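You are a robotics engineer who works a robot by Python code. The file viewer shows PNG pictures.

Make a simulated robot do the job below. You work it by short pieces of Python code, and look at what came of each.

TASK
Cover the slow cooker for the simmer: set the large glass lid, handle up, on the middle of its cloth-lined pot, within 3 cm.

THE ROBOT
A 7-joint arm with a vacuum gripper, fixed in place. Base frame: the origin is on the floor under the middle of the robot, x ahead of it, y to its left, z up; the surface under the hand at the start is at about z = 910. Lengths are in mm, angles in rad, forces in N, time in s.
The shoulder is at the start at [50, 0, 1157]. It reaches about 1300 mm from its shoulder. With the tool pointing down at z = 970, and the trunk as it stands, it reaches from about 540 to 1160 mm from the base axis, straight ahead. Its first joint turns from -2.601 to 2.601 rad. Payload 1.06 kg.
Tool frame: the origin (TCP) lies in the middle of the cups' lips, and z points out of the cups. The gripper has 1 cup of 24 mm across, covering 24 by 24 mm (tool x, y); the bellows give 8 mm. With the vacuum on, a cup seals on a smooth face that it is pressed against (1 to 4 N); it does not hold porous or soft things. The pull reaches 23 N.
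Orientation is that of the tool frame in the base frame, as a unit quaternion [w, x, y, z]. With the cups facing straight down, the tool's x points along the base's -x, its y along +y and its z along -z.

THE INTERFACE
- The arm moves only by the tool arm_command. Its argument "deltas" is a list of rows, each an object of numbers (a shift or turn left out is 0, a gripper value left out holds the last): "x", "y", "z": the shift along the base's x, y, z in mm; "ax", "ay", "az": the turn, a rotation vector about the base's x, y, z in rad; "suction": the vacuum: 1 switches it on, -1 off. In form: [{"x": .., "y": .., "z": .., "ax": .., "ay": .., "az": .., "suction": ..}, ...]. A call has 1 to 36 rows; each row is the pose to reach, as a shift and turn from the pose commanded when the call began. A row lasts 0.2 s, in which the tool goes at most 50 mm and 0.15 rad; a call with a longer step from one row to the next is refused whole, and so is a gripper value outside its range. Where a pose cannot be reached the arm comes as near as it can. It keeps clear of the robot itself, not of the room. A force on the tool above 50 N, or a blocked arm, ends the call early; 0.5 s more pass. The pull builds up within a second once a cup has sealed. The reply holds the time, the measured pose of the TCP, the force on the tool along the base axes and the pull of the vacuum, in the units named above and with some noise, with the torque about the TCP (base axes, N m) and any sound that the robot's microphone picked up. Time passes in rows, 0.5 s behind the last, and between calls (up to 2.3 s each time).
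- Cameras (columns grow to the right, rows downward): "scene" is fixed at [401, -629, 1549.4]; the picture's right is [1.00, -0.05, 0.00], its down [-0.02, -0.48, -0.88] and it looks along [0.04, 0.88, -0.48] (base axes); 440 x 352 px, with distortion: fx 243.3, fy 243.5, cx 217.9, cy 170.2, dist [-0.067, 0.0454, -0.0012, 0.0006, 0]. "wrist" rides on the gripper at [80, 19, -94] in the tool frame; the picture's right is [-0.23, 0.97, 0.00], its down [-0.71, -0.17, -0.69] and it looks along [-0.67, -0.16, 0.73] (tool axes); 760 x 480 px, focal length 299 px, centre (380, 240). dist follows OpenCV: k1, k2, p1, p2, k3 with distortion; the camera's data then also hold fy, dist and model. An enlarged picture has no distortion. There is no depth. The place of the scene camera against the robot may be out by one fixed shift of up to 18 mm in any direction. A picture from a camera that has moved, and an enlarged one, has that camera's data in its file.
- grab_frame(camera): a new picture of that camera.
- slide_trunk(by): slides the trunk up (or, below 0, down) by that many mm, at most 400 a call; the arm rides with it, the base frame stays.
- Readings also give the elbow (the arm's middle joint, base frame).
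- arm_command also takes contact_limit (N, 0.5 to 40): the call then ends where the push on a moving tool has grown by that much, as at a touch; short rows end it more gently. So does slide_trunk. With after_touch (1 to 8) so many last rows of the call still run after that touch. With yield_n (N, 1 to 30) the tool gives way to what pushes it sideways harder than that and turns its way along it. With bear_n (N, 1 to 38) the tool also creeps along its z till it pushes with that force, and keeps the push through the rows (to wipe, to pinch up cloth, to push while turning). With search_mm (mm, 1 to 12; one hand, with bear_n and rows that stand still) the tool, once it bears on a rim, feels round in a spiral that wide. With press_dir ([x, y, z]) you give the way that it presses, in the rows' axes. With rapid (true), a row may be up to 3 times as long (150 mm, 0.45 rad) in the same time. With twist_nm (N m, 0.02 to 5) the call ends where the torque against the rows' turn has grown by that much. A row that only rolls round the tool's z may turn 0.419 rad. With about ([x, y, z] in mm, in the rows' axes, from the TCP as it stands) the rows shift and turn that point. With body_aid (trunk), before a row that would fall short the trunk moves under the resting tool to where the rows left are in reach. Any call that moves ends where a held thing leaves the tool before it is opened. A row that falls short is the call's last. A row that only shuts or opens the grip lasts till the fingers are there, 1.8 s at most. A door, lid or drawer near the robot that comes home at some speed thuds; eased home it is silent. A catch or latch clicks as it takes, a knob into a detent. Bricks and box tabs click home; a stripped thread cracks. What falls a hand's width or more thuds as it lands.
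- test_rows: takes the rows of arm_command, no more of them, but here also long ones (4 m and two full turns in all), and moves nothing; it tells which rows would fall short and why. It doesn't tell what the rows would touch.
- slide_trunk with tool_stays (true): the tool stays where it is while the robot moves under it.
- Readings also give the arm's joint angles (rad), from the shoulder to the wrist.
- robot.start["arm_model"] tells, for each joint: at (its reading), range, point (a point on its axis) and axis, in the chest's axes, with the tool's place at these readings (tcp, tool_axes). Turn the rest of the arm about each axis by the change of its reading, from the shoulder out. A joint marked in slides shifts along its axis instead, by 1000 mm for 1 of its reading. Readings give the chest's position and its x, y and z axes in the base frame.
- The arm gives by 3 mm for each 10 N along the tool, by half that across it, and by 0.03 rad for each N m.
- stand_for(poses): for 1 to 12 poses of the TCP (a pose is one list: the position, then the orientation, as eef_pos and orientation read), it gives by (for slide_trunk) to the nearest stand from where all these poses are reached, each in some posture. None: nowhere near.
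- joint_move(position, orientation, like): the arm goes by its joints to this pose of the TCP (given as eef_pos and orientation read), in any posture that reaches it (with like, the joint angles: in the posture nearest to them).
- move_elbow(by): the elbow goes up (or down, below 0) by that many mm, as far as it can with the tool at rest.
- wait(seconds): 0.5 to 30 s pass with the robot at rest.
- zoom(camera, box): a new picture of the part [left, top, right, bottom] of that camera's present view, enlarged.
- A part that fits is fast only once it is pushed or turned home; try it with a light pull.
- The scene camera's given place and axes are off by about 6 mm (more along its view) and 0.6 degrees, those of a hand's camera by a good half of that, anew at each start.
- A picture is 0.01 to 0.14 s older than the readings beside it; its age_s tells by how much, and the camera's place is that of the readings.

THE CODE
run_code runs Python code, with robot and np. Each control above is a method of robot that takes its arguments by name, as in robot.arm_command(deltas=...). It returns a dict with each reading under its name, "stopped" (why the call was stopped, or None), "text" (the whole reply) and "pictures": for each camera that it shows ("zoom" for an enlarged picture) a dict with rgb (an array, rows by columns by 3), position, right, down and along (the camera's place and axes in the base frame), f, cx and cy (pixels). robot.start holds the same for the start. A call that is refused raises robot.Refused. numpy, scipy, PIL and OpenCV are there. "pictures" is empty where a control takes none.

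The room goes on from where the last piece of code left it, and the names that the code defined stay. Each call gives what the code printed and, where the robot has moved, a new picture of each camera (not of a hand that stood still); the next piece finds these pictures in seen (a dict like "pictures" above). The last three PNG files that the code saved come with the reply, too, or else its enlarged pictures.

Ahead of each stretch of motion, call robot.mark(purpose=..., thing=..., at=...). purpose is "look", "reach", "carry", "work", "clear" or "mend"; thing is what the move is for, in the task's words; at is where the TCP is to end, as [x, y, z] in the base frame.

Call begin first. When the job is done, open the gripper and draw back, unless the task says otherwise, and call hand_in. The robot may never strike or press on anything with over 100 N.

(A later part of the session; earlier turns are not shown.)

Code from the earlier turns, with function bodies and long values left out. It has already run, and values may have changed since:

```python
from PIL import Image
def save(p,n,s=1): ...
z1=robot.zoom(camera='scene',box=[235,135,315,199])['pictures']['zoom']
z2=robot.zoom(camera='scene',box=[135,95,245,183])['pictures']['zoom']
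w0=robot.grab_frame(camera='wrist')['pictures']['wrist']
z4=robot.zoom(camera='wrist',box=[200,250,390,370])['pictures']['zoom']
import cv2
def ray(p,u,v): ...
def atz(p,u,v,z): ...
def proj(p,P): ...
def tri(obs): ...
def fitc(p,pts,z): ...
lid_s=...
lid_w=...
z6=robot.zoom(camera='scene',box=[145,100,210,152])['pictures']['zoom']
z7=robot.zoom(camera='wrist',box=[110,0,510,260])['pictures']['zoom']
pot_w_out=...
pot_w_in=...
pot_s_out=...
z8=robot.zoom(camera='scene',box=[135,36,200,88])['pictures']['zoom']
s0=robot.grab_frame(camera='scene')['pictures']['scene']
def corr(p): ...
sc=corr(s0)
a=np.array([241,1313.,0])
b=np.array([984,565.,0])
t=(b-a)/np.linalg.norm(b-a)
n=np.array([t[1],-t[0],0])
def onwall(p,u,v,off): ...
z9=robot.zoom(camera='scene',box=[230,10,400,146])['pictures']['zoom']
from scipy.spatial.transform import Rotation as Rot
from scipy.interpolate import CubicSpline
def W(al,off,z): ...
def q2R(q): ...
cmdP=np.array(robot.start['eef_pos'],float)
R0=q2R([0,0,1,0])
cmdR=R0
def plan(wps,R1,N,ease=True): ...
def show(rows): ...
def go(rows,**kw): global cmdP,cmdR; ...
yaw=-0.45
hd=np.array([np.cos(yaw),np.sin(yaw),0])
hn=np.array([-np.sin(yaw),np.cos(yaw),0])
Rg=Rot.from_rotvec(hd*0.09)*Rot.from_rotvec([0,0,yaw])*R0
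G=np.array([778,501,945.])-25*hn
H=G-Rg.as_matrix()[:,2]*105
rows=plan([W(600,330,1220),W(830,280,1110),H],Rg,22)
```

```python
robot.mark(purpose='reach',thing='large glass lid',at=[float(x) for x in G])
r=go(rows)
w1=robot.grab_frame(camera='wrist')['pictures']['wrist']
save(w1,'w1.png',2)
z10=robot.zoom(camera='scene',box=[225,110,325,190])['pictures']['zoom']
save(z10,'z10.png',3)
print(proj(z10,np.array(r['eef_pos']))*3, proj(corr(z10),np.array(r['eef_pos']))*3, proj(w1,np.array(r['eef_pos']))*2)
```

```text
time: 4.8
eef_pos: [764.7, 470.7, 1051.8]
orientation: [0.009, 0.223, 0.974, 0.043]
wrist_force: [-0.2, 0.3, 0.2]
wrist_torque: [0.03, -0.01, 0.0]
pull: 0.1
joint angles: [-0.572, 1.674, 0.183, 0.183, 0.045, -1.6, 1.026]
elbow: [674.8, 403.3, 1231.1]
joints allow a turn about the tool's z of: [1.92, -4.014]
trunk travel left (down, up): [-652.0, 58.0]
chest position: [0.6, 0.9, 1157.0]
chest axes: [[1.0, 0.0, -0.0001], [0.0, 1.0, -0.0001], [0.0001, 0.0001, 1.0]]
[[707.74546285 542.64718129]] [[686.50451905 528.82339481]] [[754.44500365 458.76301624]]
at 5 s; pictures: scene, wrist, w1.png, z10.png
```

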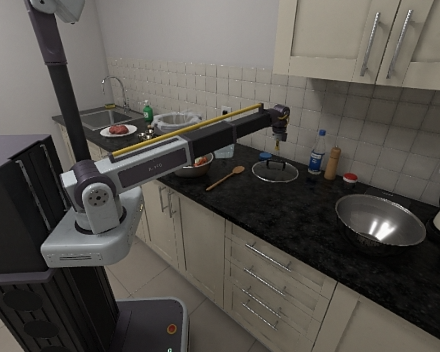

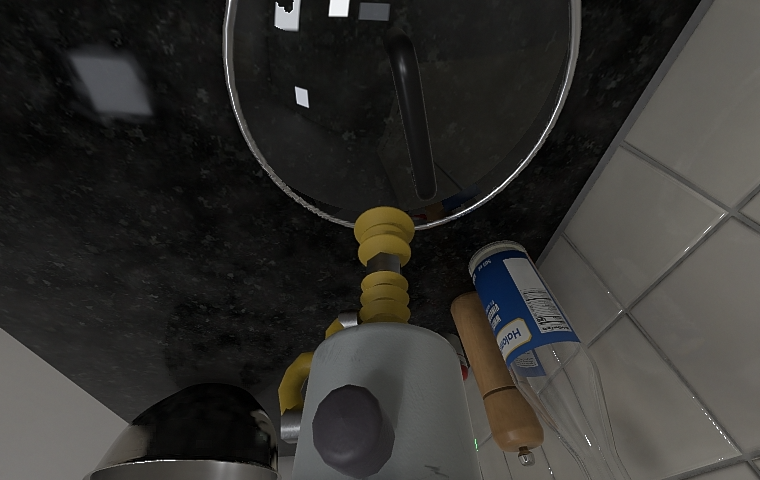

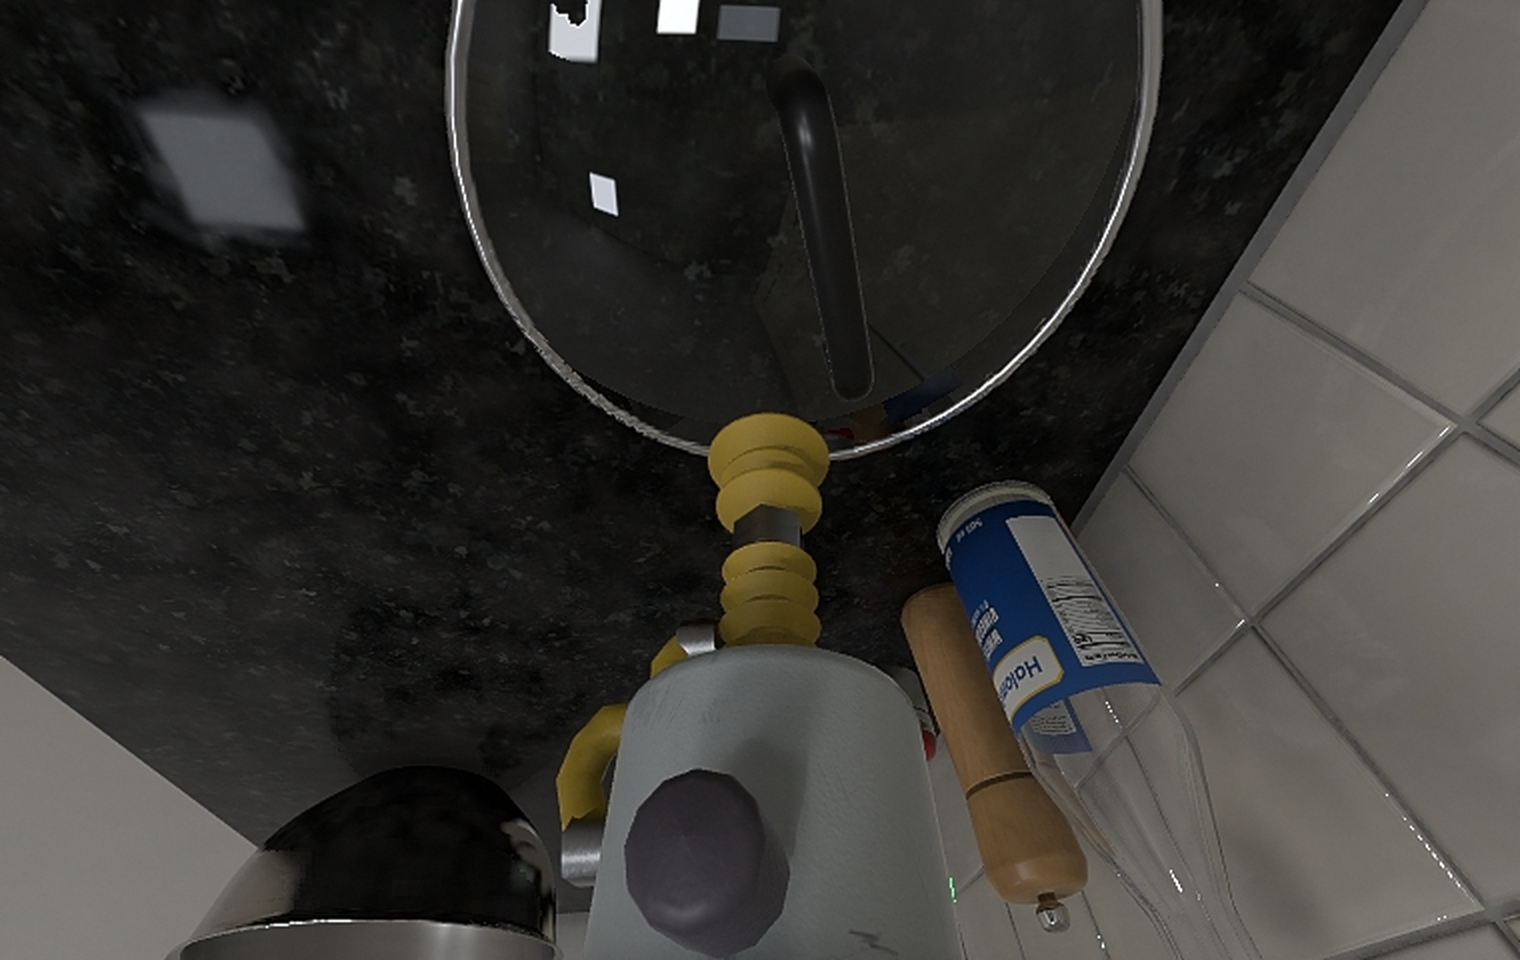

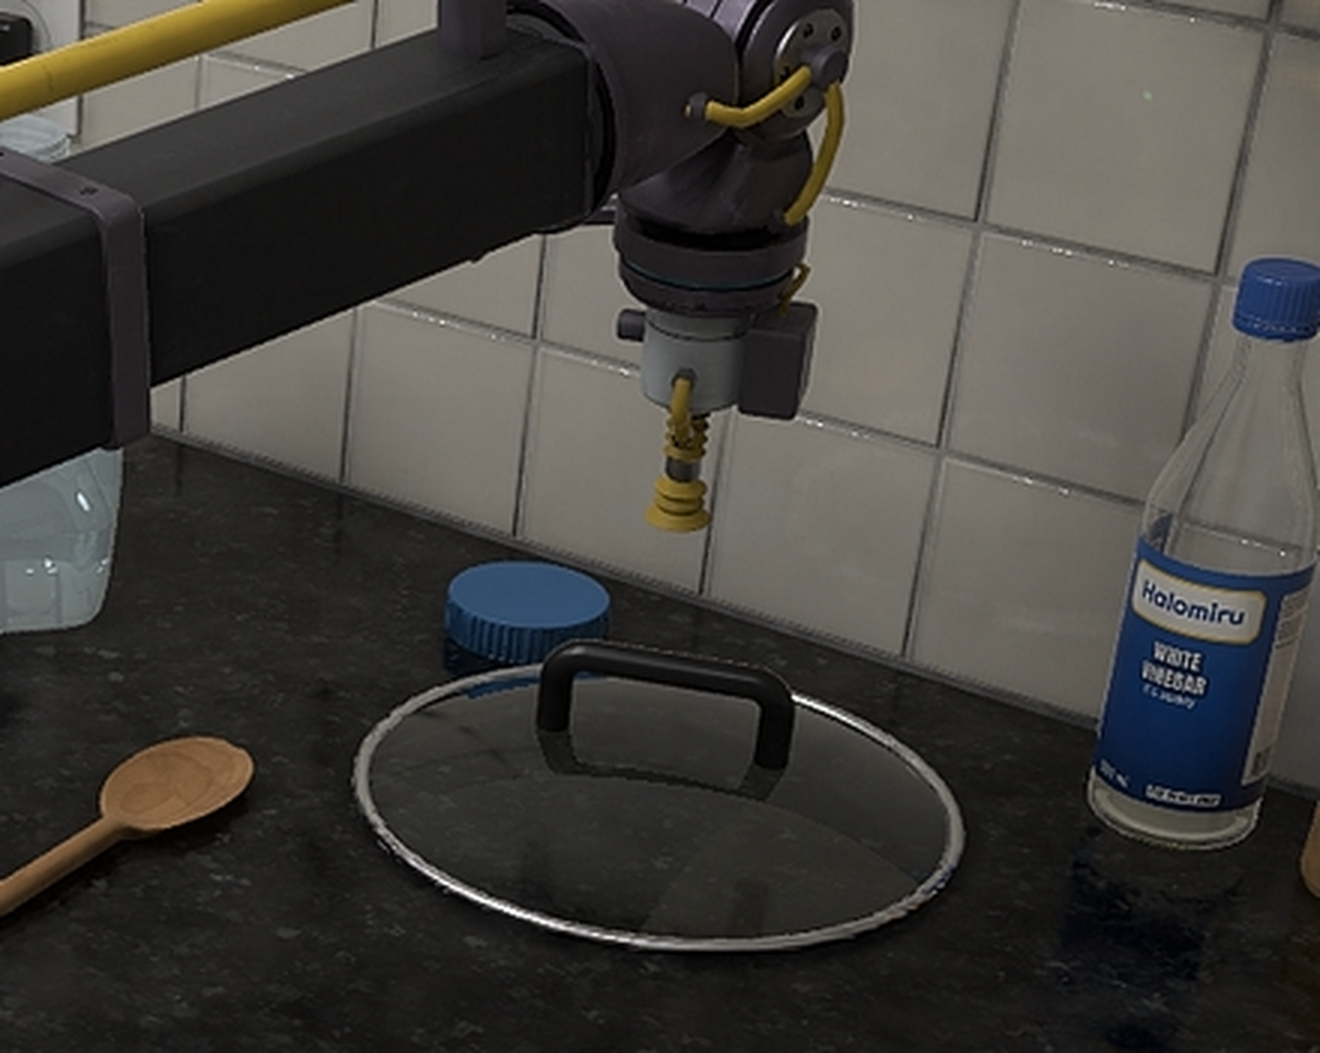

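```python
def cw(p):
    q=dict(p); q['position']=p['position']-2.8*p['right']; return q
def cs2(p):
    q=dict(p); q['position']=p['position']+np.array([12.5,0,-9.5]); return q
lid_w1=[(u/2,v/2) for u,v in [(462,10),(455,80),(461,160),(483,250),(525,330),(590,395),(660,436),(860,450),(930,420),(1000,375),(1065,305),(1115,220),(1143,130),(1151,40)]]
for z in (908,912,916,920):
    print(z,fitc(cw(w1),lid_w1,z),fitc(cs2(z1),lid_s,z),fitc(cw(z4),lid_w,z))
print('foot near',tri([(cs2(z10),552,727),(cw(w1),792/2,80/2)]))
print('corner near',tri([(cs2(z10),562,657),(cw(w1),803/2,115/2)]))
print('corner far',tri([(cs2(z10),772,690),(cw(w1),852/2,378/2)]))
for z in (965,970,975,980):
    A=atz(cw(w1),815/2,170/2,z);B=atz(cw(w1),848/2,350/2,z);d=B-A
    print(z,A.round(1),B.round(1),np.arctan2(d[1],d[0]), 'width',np.linalg.norm(atz(cw(w1),803/2,245/2,z)-atz(cw(w1),852/2,238/2,z)))
z11=robot.zoom(camera='scene',box=[75,95,185,183])['pictures']['zoom']
save(z11,'z11.png',2)
z12=robot.zoom(camera='wrist',box=[230,0,590,228])['pictures']['zoom']
im=(255*(z12['rgb']/255.)**0.55).astype(np.uint8)
Image.fromarray(im).resize((1520,960),Image.LANCZOS).save('z12.png')
```

```text
908 (array([780.5, 495.2, 126.7]), np.float64(0.6)) (array([782.2, 514.1, 121.5]), np.float64(1.2)) (array([791.5, 487.3, 123.3]), np.float64(1.4))
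912 (array([779.1, 495.5, 124.5]), np.float64(0.5)) (array([779.9, 506.8, 120.7]), np.float64(1.1)) (array([786. , 490.9, 122.3]), np.float64(1.4))
916 (array([777.6, 495.9, 122.4]), np.float64(0.5)) (array([777.5, 499.6, 119.9]), np.float64(1.1)) (array([780.5, 494.6, 121.3]), np.float64(1.4))
920 (array([776.2, 496.2, 120.3]), np.float64(0.5)) (array([775.2, 492.3, 119.1]), np.float64(1.1)) (array([775. , 498.2, 120.3]), np.float64(1.4))
foot near (array([1056.98429092,  398.61500925,  282.4543627 ]), [224.2, 224.2])
corner near (array([1064.59586023,  404.4621492 ,  382.59824169]), [207.7, 207.7])
corner far (array([1410.81564055,  297.35875067,  310.24561656]), [132.2, 132.2])
965 [752.9 507.9 965. ] [807.6 482.7 965. ] -0.43175720016707086 width 15.152875265431632
970 [751.4 508.1 970. ] [804.6 483.6 970. ] -0.43175720016707003 width 14.738563794658562
975 [749.8 508.3 975. ] [801.5 484.5 975. ] -0.43175720016707003 width 14.324252323885556
980 [748.3 508.5 980. ] [798.4 485.3 980. ] -0.4317572001670709 width 13.909940853112534
at 5 s; pictures: z11.png, z12.png
```

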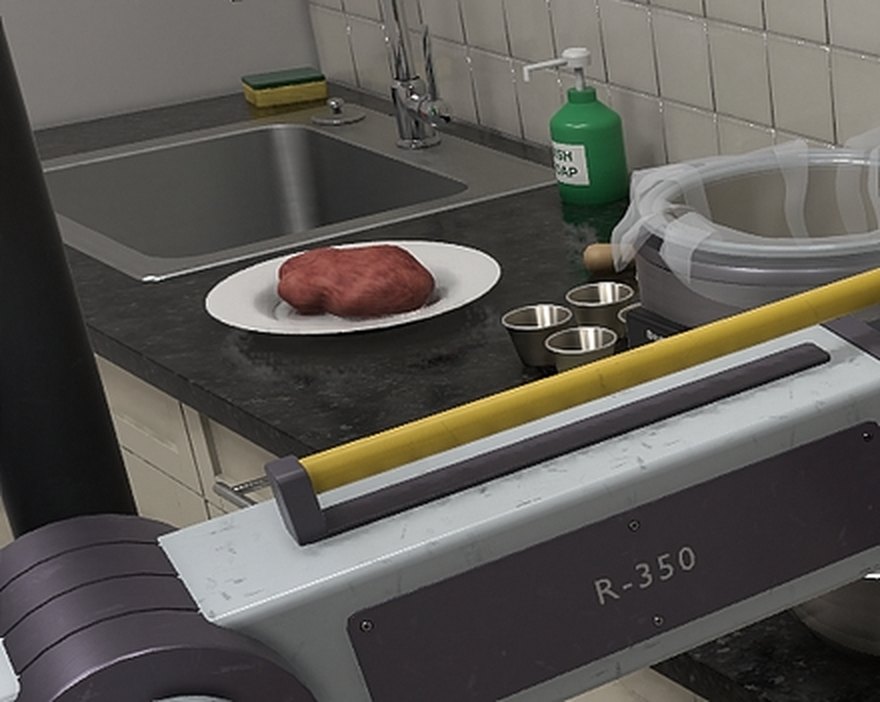

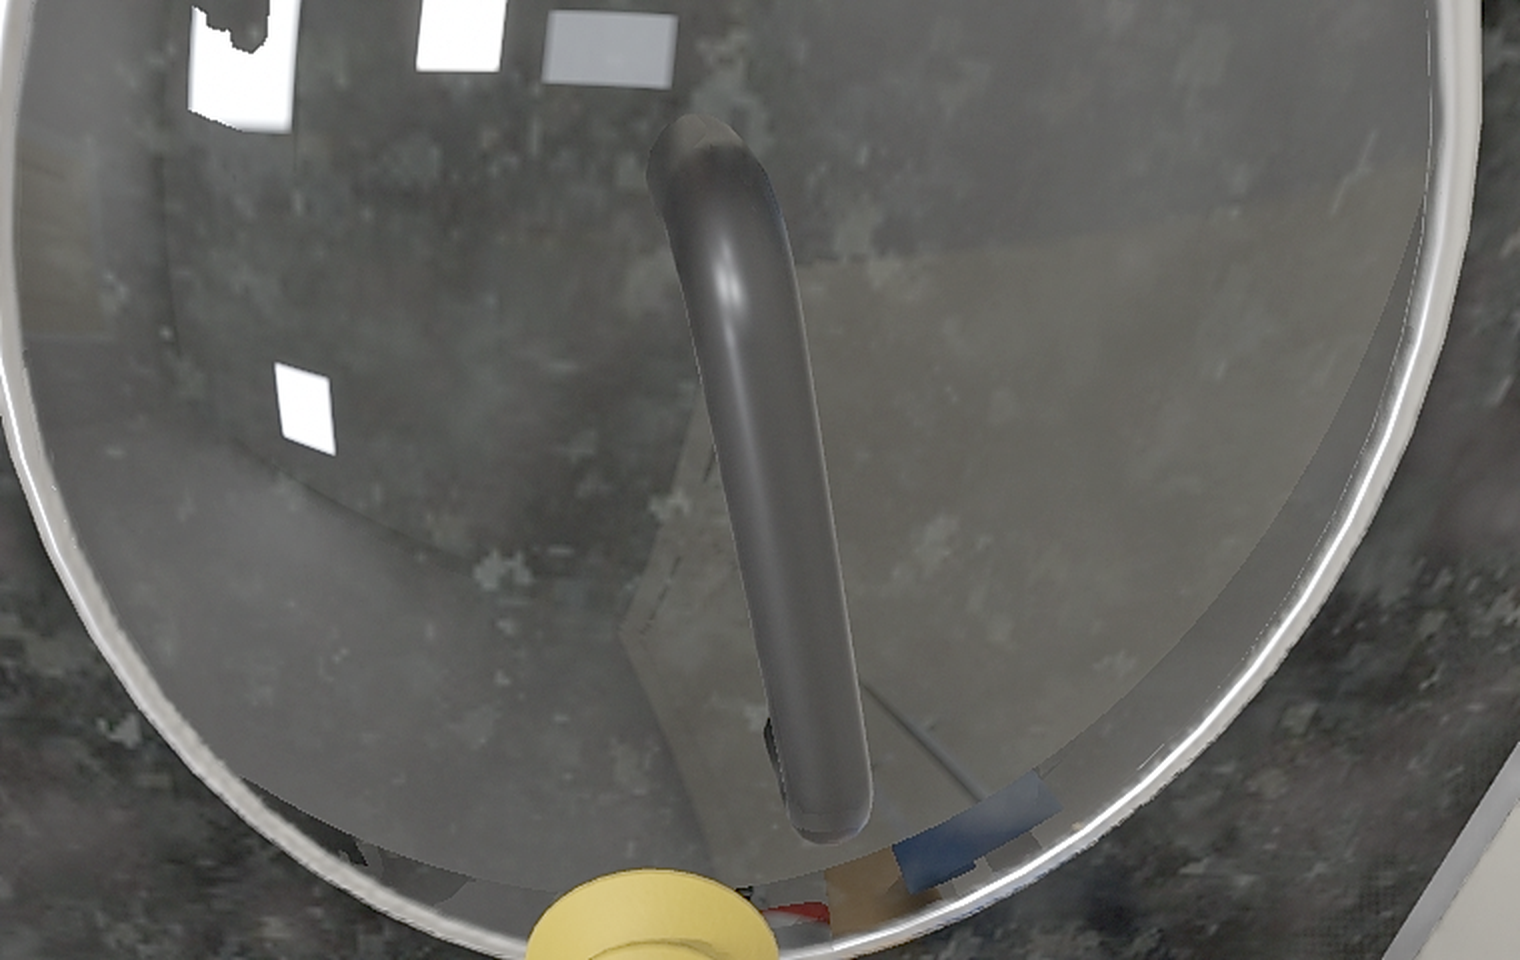

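```python
print('foot near',tri([(cs2(z10),552/3,725/3),(cw(w1),792/2,80/2)]))
print('corner near',tri([(cs2(z10),562/3,657/3),(cw(w1),803/2,115/2)]))
print('corner far',tri([(cs2(z10),772/3,690/3),(cw(w1),852/2,378/2)]))
yaw=-0.432
hd=np.array([np.cos(yaw),np.sin(yaw),0]); hn=np.array([-np.sin(yaw),np.cos(yaw),0])
C=np.array([777,496,0.])
p=cs2(z10)
for nm,(u,v) in dict(f1=(552,725),f2=(771,762),top=(668,650),mid=(668,667)).items():
    d=ray(p,u/3,v/3); X=p['position']+d*((C-p['position'])@hn)/(d@hn); print(nm,X.round(1),((X-C)@hd).round(1))
print(cmdP, r['eef_pos'])
```

```text
foot near (array([736.69538147, 515.97788176, 940.87225815]), [0.3, 0.3])
corner near (array([737.60033474, 513.47949317, 973.36722499]), [0.2, 0.2])
corner far (array([813.34942127, 479.00108329, 973.3602718 ]), [0.6, 0.6])
f1 [736.6 514.6 941.6] -44.4
f2 [817.2 477.5 941.9] 44.3
top [775.4 496.7 983.7] -1.7
mid [776.2 496.4 976.3] -0.9
[ 763.02098418  469.99108013 1049.57503697] [764.7, 470.7, 1051.8]
at 5 s; pictures: none, as the robot has not moved
```

```python
Rg=Rot.from_rotvec(hd*0.08)*Rot.from_rotvec([0,0,yaw])*R0
tz=Rg.as_matrix()[:,2]
G=np.array([777,496,944.5])-21*hn
cmdP=np.array([764.4,470.6,1051.3])
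robot.mark(purpose='reach',thing='large glass lid',at=[float(x) for x in G])
r=go(plan([G-tz*50],Rg,4))
err=np.array(r['eef_pos'])-cmdP; print('err',err)
if np.linalg.norm(err[:2])<2.5:
    r=go(plan([G+tz*7],Rg,12,ease=False),contact_limit=3)
w2=robot.grab_frame(camera='wrist')['pictures']['wrist']
save(w2,'w2.png',2)
z13=robot.zoom(camera='scene',box=[235,130,315,194])['pictures']['zoom']
save(z13,'z13.png',2)
```

```text
time: 6.1
eef_pos: [767.2, 474.9, 994.1]
orientation: [0.009, 0.214, 0.976, 0.041]
wrist_force: [-0.2, -0.3, -0.2]
wrist_torque: [0.0, 0.01, 0.02]
pull: 0.0
joint angles: [-0.574, 1.606, 0.183, 0.183, 0.045, -1.534, 1.007]
elbow: [676.2, 405.3, 1182.9]
joints allow a turn about the tool's z of: [1.92, -4.014]
trunk travel left (down, up): [-652.0, 58.0]
chest position: [0.6, 1.0, 1157.0]
chest axes: [[1.0, 0.0, -0.0001], [0.0, 1.0, -0.0002], [0.0001, 0.0002, 1.0]]
err [ 0.66541164  1.59938132 -0.24008532]
time: 8.9
eef_pos: [769.0, 476.6, 937.9]
orientation: [0.009, 0.214, 0.976, 0.041]
wrist_force: [1.3, 0.3, 1.6]
wrist_torque: [-0.02, 0.03, 0.01]
pull: 0.1
joint angles: [-0.576, 1.539, 0.185, 0.185, 0.045, -1.466, 1.005]
elbow: [676.8, 408.3, 1131.7]
joints allow a turn about the tool's z of: [1.92, -4.014]
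trunk travel left (down, up): [-652.0, 58.0]
chest position: [0.5, 0.9, 1157.1]
chest axes: [[1.0, 0.0, 0.0], [0.0, 1.0, -0.0001], [0.0, 0.0001, 1.0]]
at 9 s; pictures: scene, wrist, w2.png, z13.png
```

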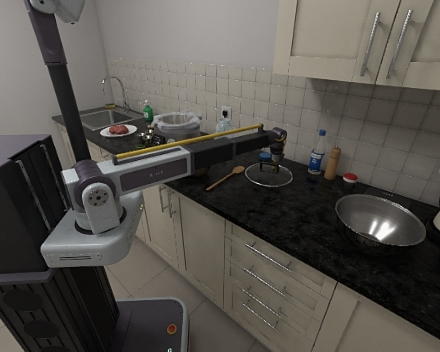

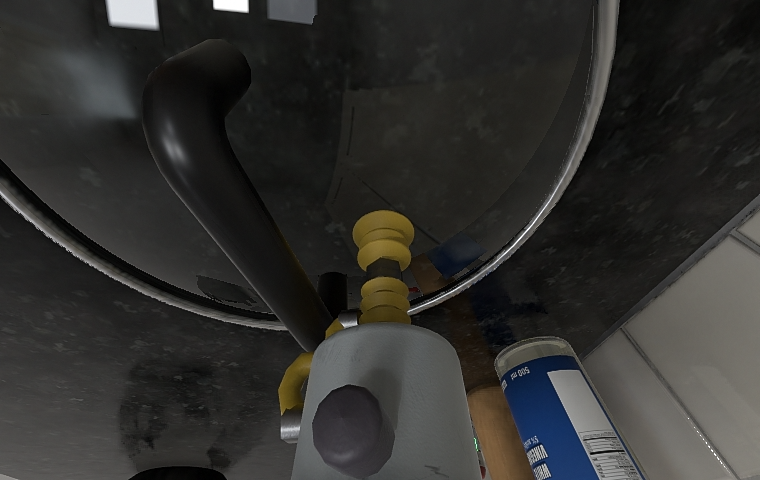

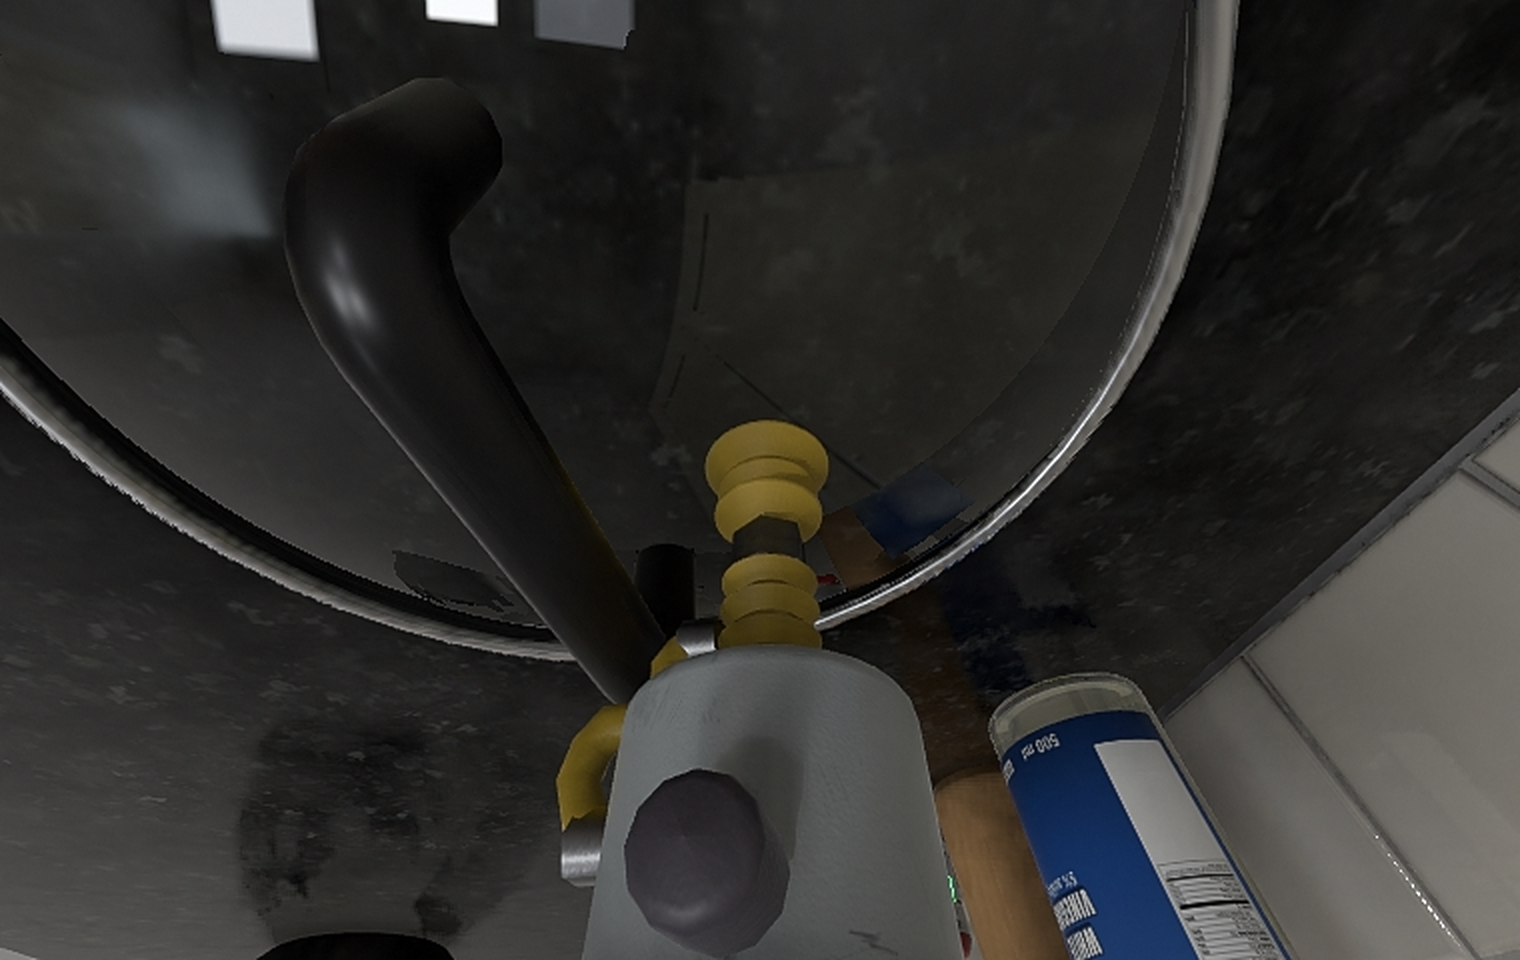

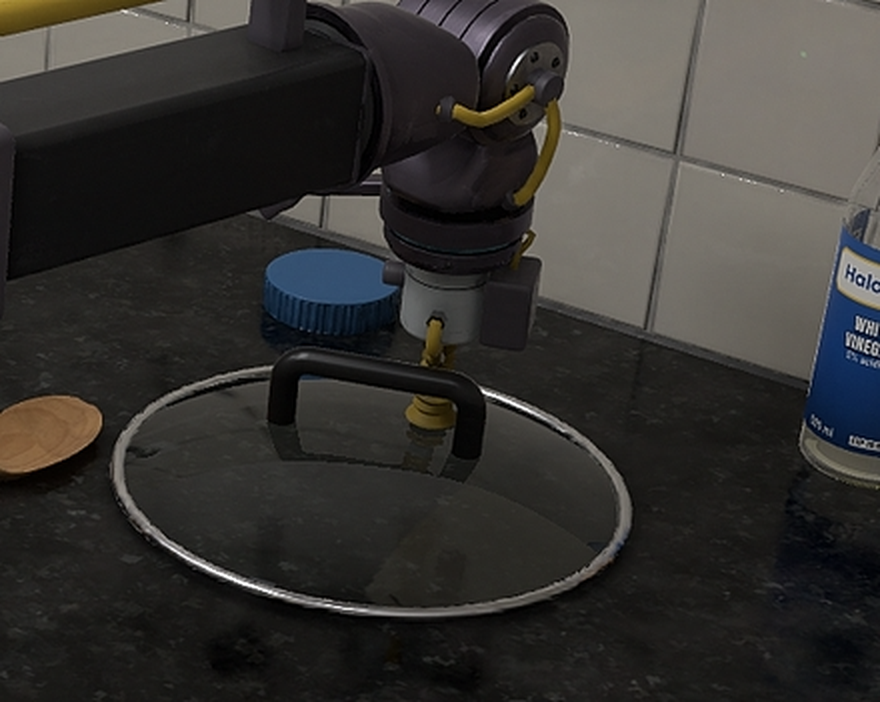

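```python
print(r['stopped'])
lid_w2=[(u/2,v/2) for u,v in [(5,378),(100,465),(200,535),(300,585),(400,622),(500,645),(560,650),(840,617),(920,575),(1000,520),(1080,435),(1140,335),(1185,220),(1210,100),(1218,20)]]
lid_s2=[(u/2,v/2) for u,v in [(118,470),(135,428),(180,395),(250,372),(510,402),(570,435),(610,472),(626,515),(605,560),(550,592),(480,608),(400,612),(300,600),(220,574),(150,530)]]
for z in (912,915,918,921):
    print(z,fitc(cw(w2),lid_w2,z),fitc(cs2(z13),lid_s2,z))
f1=tri([(cs2(z13),282/2,418/2),(cw(w2),440/2,142/2)]);f2=tri([(cs2(z13),467/2,453/2),(cw(w2),665/2,558/2)])
print(f1,f2)
d=f2[0]-f1[0];print((f1[0]+f2[0])/2,np.arctan2(d[1],d[0]))
w2b=robot.grab_frame(camera='wrist')['pictures']['wrist']
print(np.abs(w2b['rgb'].astype(float)-w2['rgb']).mean())
```

```text
None
912 (array([735. , 460.5, 124.8]), np.float64(0.8)) (array([737. , 471.9, 120.3]), np.float64(0.7))
915 (array([734.1, 462. , 121.7]), np.float64(0.8)) (array([735.5, 466.6, 119.7]), np.float64(0.7))
918 (array([733.2, 463.5, 118.6]), np.float64(0.7)) (array([733.9, 461.4, 119.2]), np.float64(0.7))
921 (array([732.3, 464.9, 115.4]), np.float64(0.7)) (array([732.4, 456.1, 118.6]), np.float64(0.7))
(array([693.65754436, 481.25365331, 942.38123319]), [1.0, 1.0]) (array([773.58929302, 443.13974136, 940.97641457]), [1.3, 1.3])
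[733.62341869 462.19669733 941.67882388] -0.4449409660714537
2.3646198830409357
at 9 s; pictures: none, as the robot has not moved
```

```python
yaw=-0.44
hd=np.array([np.cos(yaw),np.sin(yaw),0]); hn=np.array([-np.sin(yaw),np.cos(yaw),0])
C=np.array([733.7,462.5,943.5])
G=C-21*hn
robot.mark(purpose='mend',thing='large glass lid',at=[float(x) for x in G])
rows=plan([[767,476,985],[750,461,1007],G-tz*55],Rg,8)
show(rows)
r=go(rows)
w3=robot.grab_frame(camera='wrist')['pictures']['wrist']
def overlay(p,name,circles,pts=(),s=2):
    im=cv2.resize(np.ascontiguousarray(p['rgb']).astype(np.uint8),None,fx=s,fy=s,interpolation=cv2.INTER_CUBIC)
    th=np.linspace(0,2*np.pi,90)
    for c,rad,col in circles:
        P=np.array(c)+np.stack([rad*np.cos(th),rad*np.sin(th),0*th],1)
        P=P[(P-p['position'])@p['along']>10]
        for u,v in proj(p,P)*s: cv2.circle(im,(int(u),int(v)),2,col,-1)
    for P in pts:
        u,v=proj(p,np.array(P))[0]*s; cv2.drawMarker(im,(int(u),int(v)),(0,255,0),cv2.MARKER_CROSS,14,1)
    Image.fromarray(im).save(name)
overlay(cw(w3),'w3.png',[([733.7,462.5,917],120,(255,0,0)),(G,12,(0,255,0))],[np.array([733.7,462.5,976])+k*hd for k in (-35,0,35)])
```

```text
[769. 478. 944.] al 964 off 213 step 7 jug 357
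[770. 479. 957.] al 964 off 212 step 13 jug 357
[769. 478. 976.] al 964 off 213 step 19 jug 357
[763. 472. 994.] al 964 off 222 step 20 jug 356
[ 752.  463. 1006.] al 963 off 236 step 19 jug 356
[ 738.  451. 1006.] al 961 off 254 step 18 jug 355
[ 728.  443. 1001.] al 960 off 267 step 14 jug 355
[723. 440. 998.] al 959 off 273 step 7 jug 355
time: 11.0
eef_pos: [722.8, 438.7, 998.0]
orientation: [0.009, 0.214, 0.976, 0.041]
wrist_force: [0.1, 0.7, -0.3]
wrist_torque: [-0.02, -0.01, -0.01]
pull: 0.0
joint angles: [-0.567, 1.613, 0.155, 0.155, 0.047, -1.541, 1.0]
elbow: [632.6, 371.3, 1185.4]
joints allow a turn about the tool's z of: [1.92, -4.014]
trunk travel left (down, up): [-652.0, 58.0]
chest position: [0.5, 0.9, 1157.0]
chest axes: [[1.0, 0.0, 0.0], [0.0, 1.0, -0.0001], [0.0, 0.0001, 1.0]]
at 11 s; pictures: scene, wrist, w3.png
```

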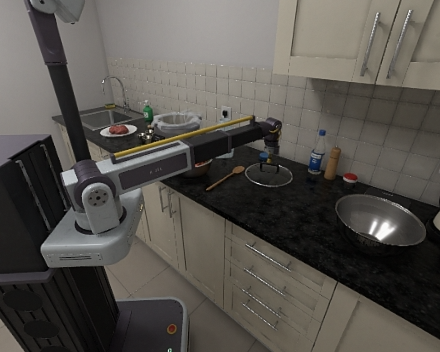

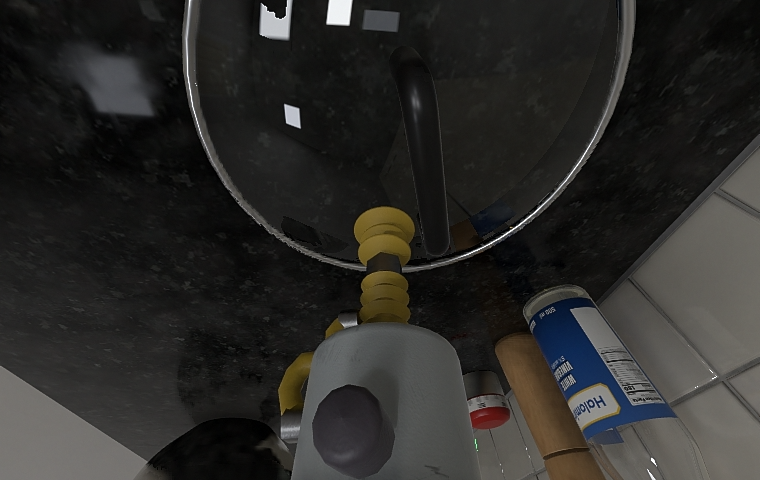

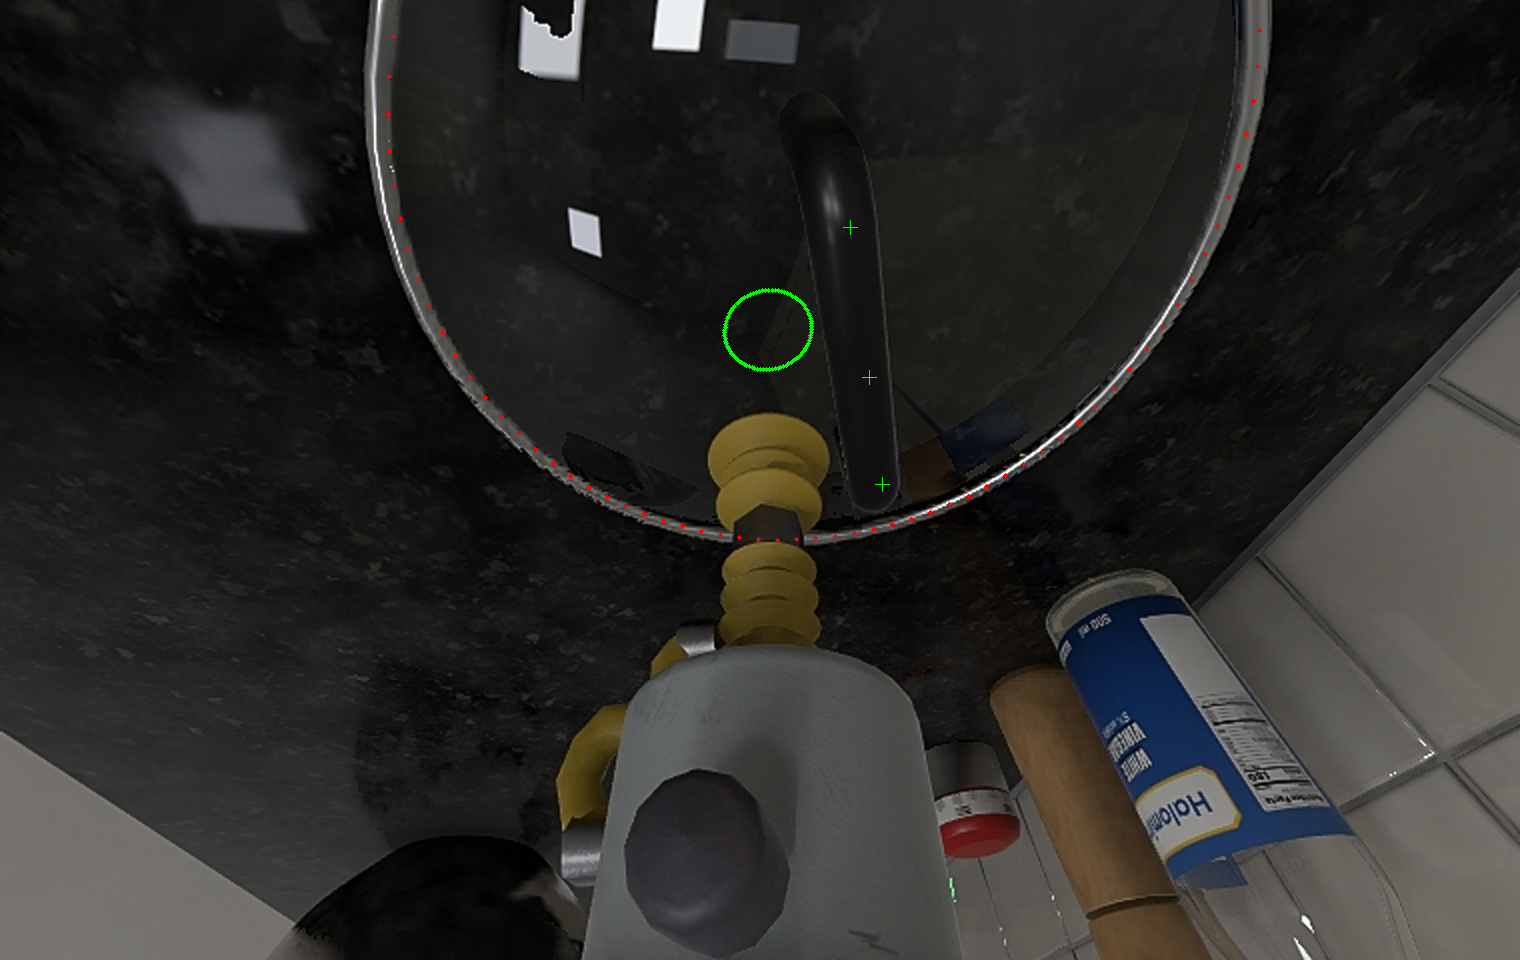

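```python
G=C-22*hn
robot.mark(purpose='reach',thing='large glass lid',at=[float(x) for x in G])
r=go(plan([G-tz*45,G+tz*7.5],Rg,13,ease=False),contact_limit=4)
print(r['stopped'])
w4=robot.grab_frame(camera='wrist')['pictures']['wrist']
overlay(cw(w4),'w4.png',[([733.7,462.5,917],120,(255,0,0))],[np.array([733.7,462.5,976])+k*hd for k in (-35,0,35)])
```

```text
time: 14.0
eef_pos: [724.1, 443.1, 935.6]
orientation: [0.009, 0.214, 0.976, 0.041]
wrist_force: [-1.4, -0.6, 2.9]
wrist_torque: [0.0, -0.01, -0.02]
pull: 0.2
joint angles: [-0.571, 1.534, 0.157, 0.157, 0.047, -1.463, 0.998]
elbow: [631.4, 374.2, 1131.1]
joints allow a turn about the tool's z of: [1.92, -4.014]
trunk travel left (down, up): [-652.0, 58.0]
chest position: [0.3, 0.8, 1157.1]
chest axes: [[1.0, 0.0, 0.0002], [0.0, 1.0, 0.0], [-0.0002, 0.0, 1.0]]
None
at 14 s; pictures: scene, wrist, w4.png
```

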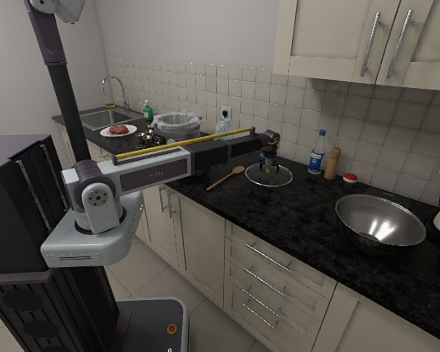

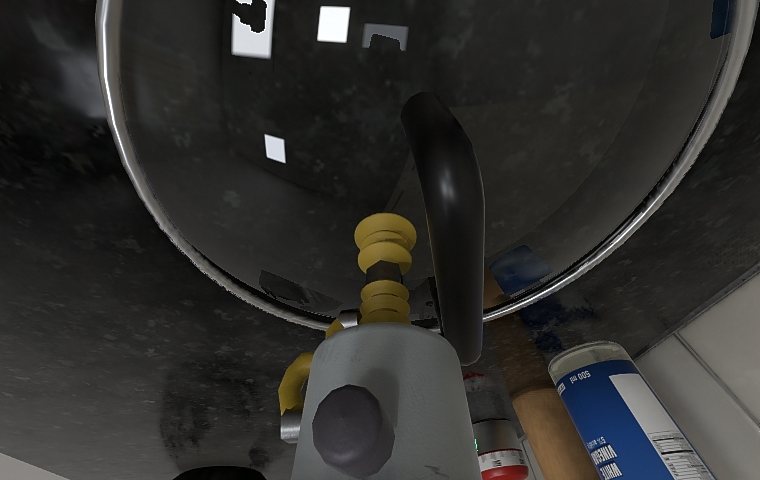

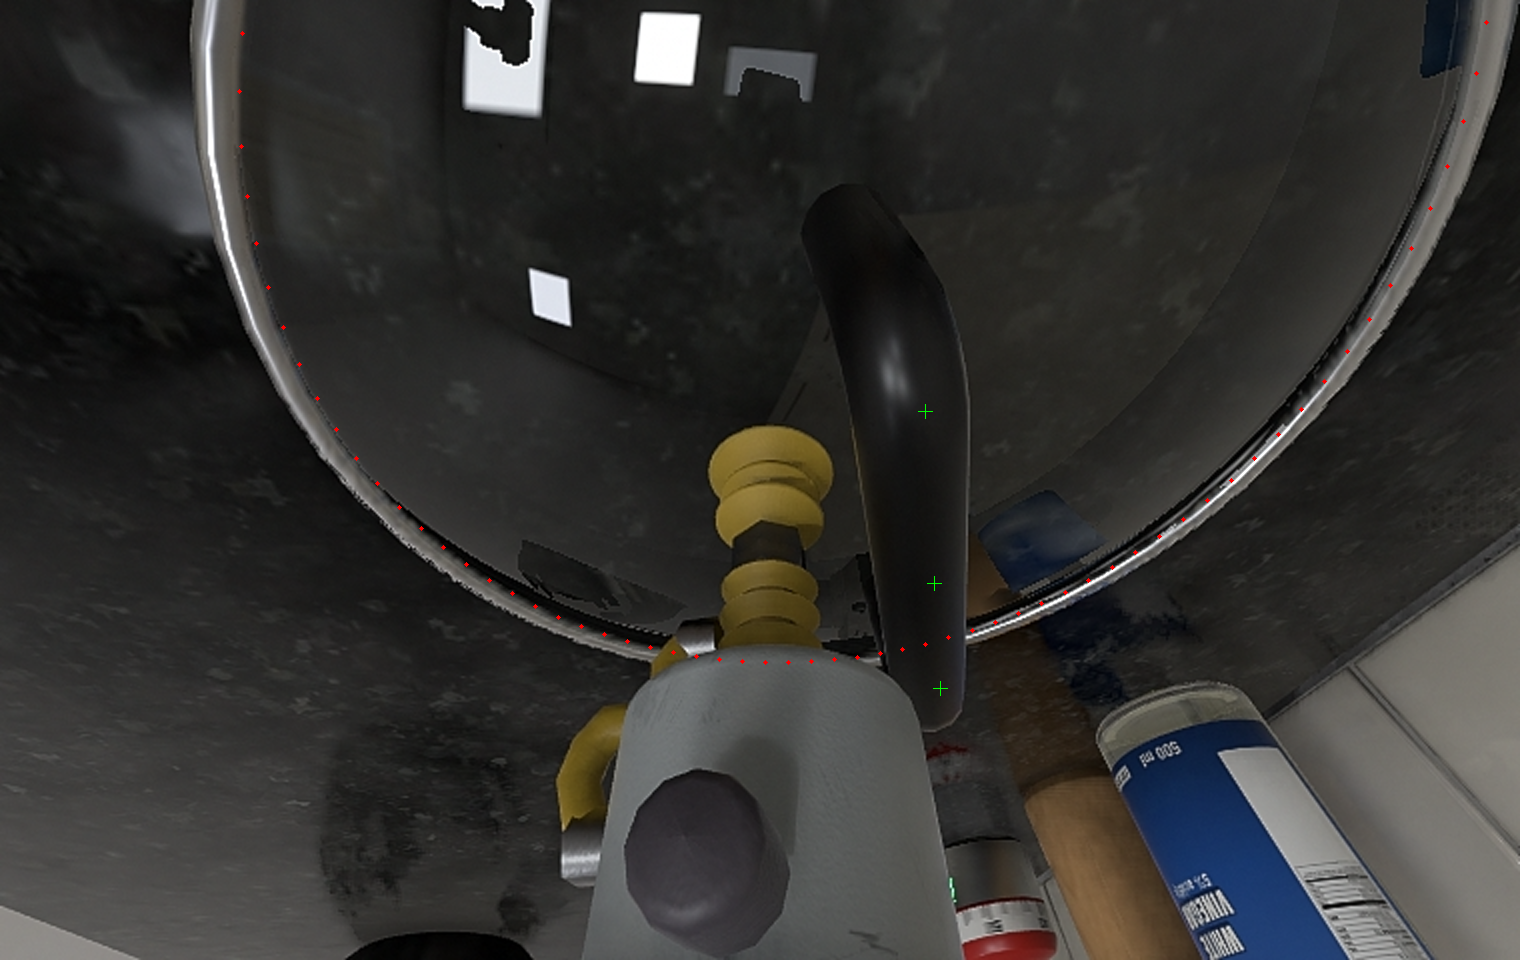

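```python
r=go([dict(suction=1)]*3)
Pg=np.array(r['eef_pos'])
if r['pull']>15:
    robot.mark(purpose='carry',thing='large glass lid',at=[223.,808.,1132.])
    r=go([dict(z=z) for z in (2,5,10,17,26,36,45,50)])
    print(r['stopped'])
w5=robot.grab_frame(camera='wrist')['pictures']['wrist']
save(w5,'w5.png',2)
z14=robot.zoom(camera='scene',box=[230,125,310,189])['pictures']['zoom']
save(z14,'z14.png',2)
z15=robot.zoom(camera='scene',box=[135,95,245,183])['pictures']['zoom']
save(z15,'z15.png',2)
```

```text
time: 15.5
eef_pos: [724.3, 443.1, 935.5]
orientation: [0.01, 0.214, 0.976, 0.038]
wrist_force: [-0.2, 0.1, 2.5]
mean force: [-0.54, -0.41, 2.71]
wrist_torque: [0.07, -0.02, 0.04]
pull: 22.9
joint angles: [-0.571, 1.534, 0.157, 0.157, 0.04, -1.464, 1.0]
elbow: [633.8, 373.0, 1132.2]
joints allow a turn about the tool's z of: [1.92, -4.014]
trunk travel left (down, up): [-652.0, 58.0]
chest position: [0.3, 0.7, 1157.0]
chest axes: [[1.0, 0.0, 0.0002], [0.0, 1.0, 0.0001], [-0.0002, -0.0001, 1.0]]
time: 17.5
eef_pos: [724.9, 443.8, 985.2]
orientation: [0.008, 0.215, 0.976, 0.038]
wrist_force: [0.2, 0.2, -6.2]
wrist_torque: [-0.13, 0.09, 0.01]
pull: 23.4
joint angles: [-0.572, 1.597, 0.157, 0.157, 0.042, -1.532, 1.004]
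elbow: [631.3, 377.1, 1177.1]
joints allow a turn about the tool's z of: [1.92, -4.014]
trunk travel left (down, up): [-652.0, 58.0]
chest position: [0.9, 1.1, 1157.0]
chest axes: [[1.0, 0.0, -0.0004], [0.0, 1.0, -0.0003], [0.0004, 0.0003, 1.0]]
None
at 17 s; pictures: scene, wrist, w5.png, z14.png, z15.png
```

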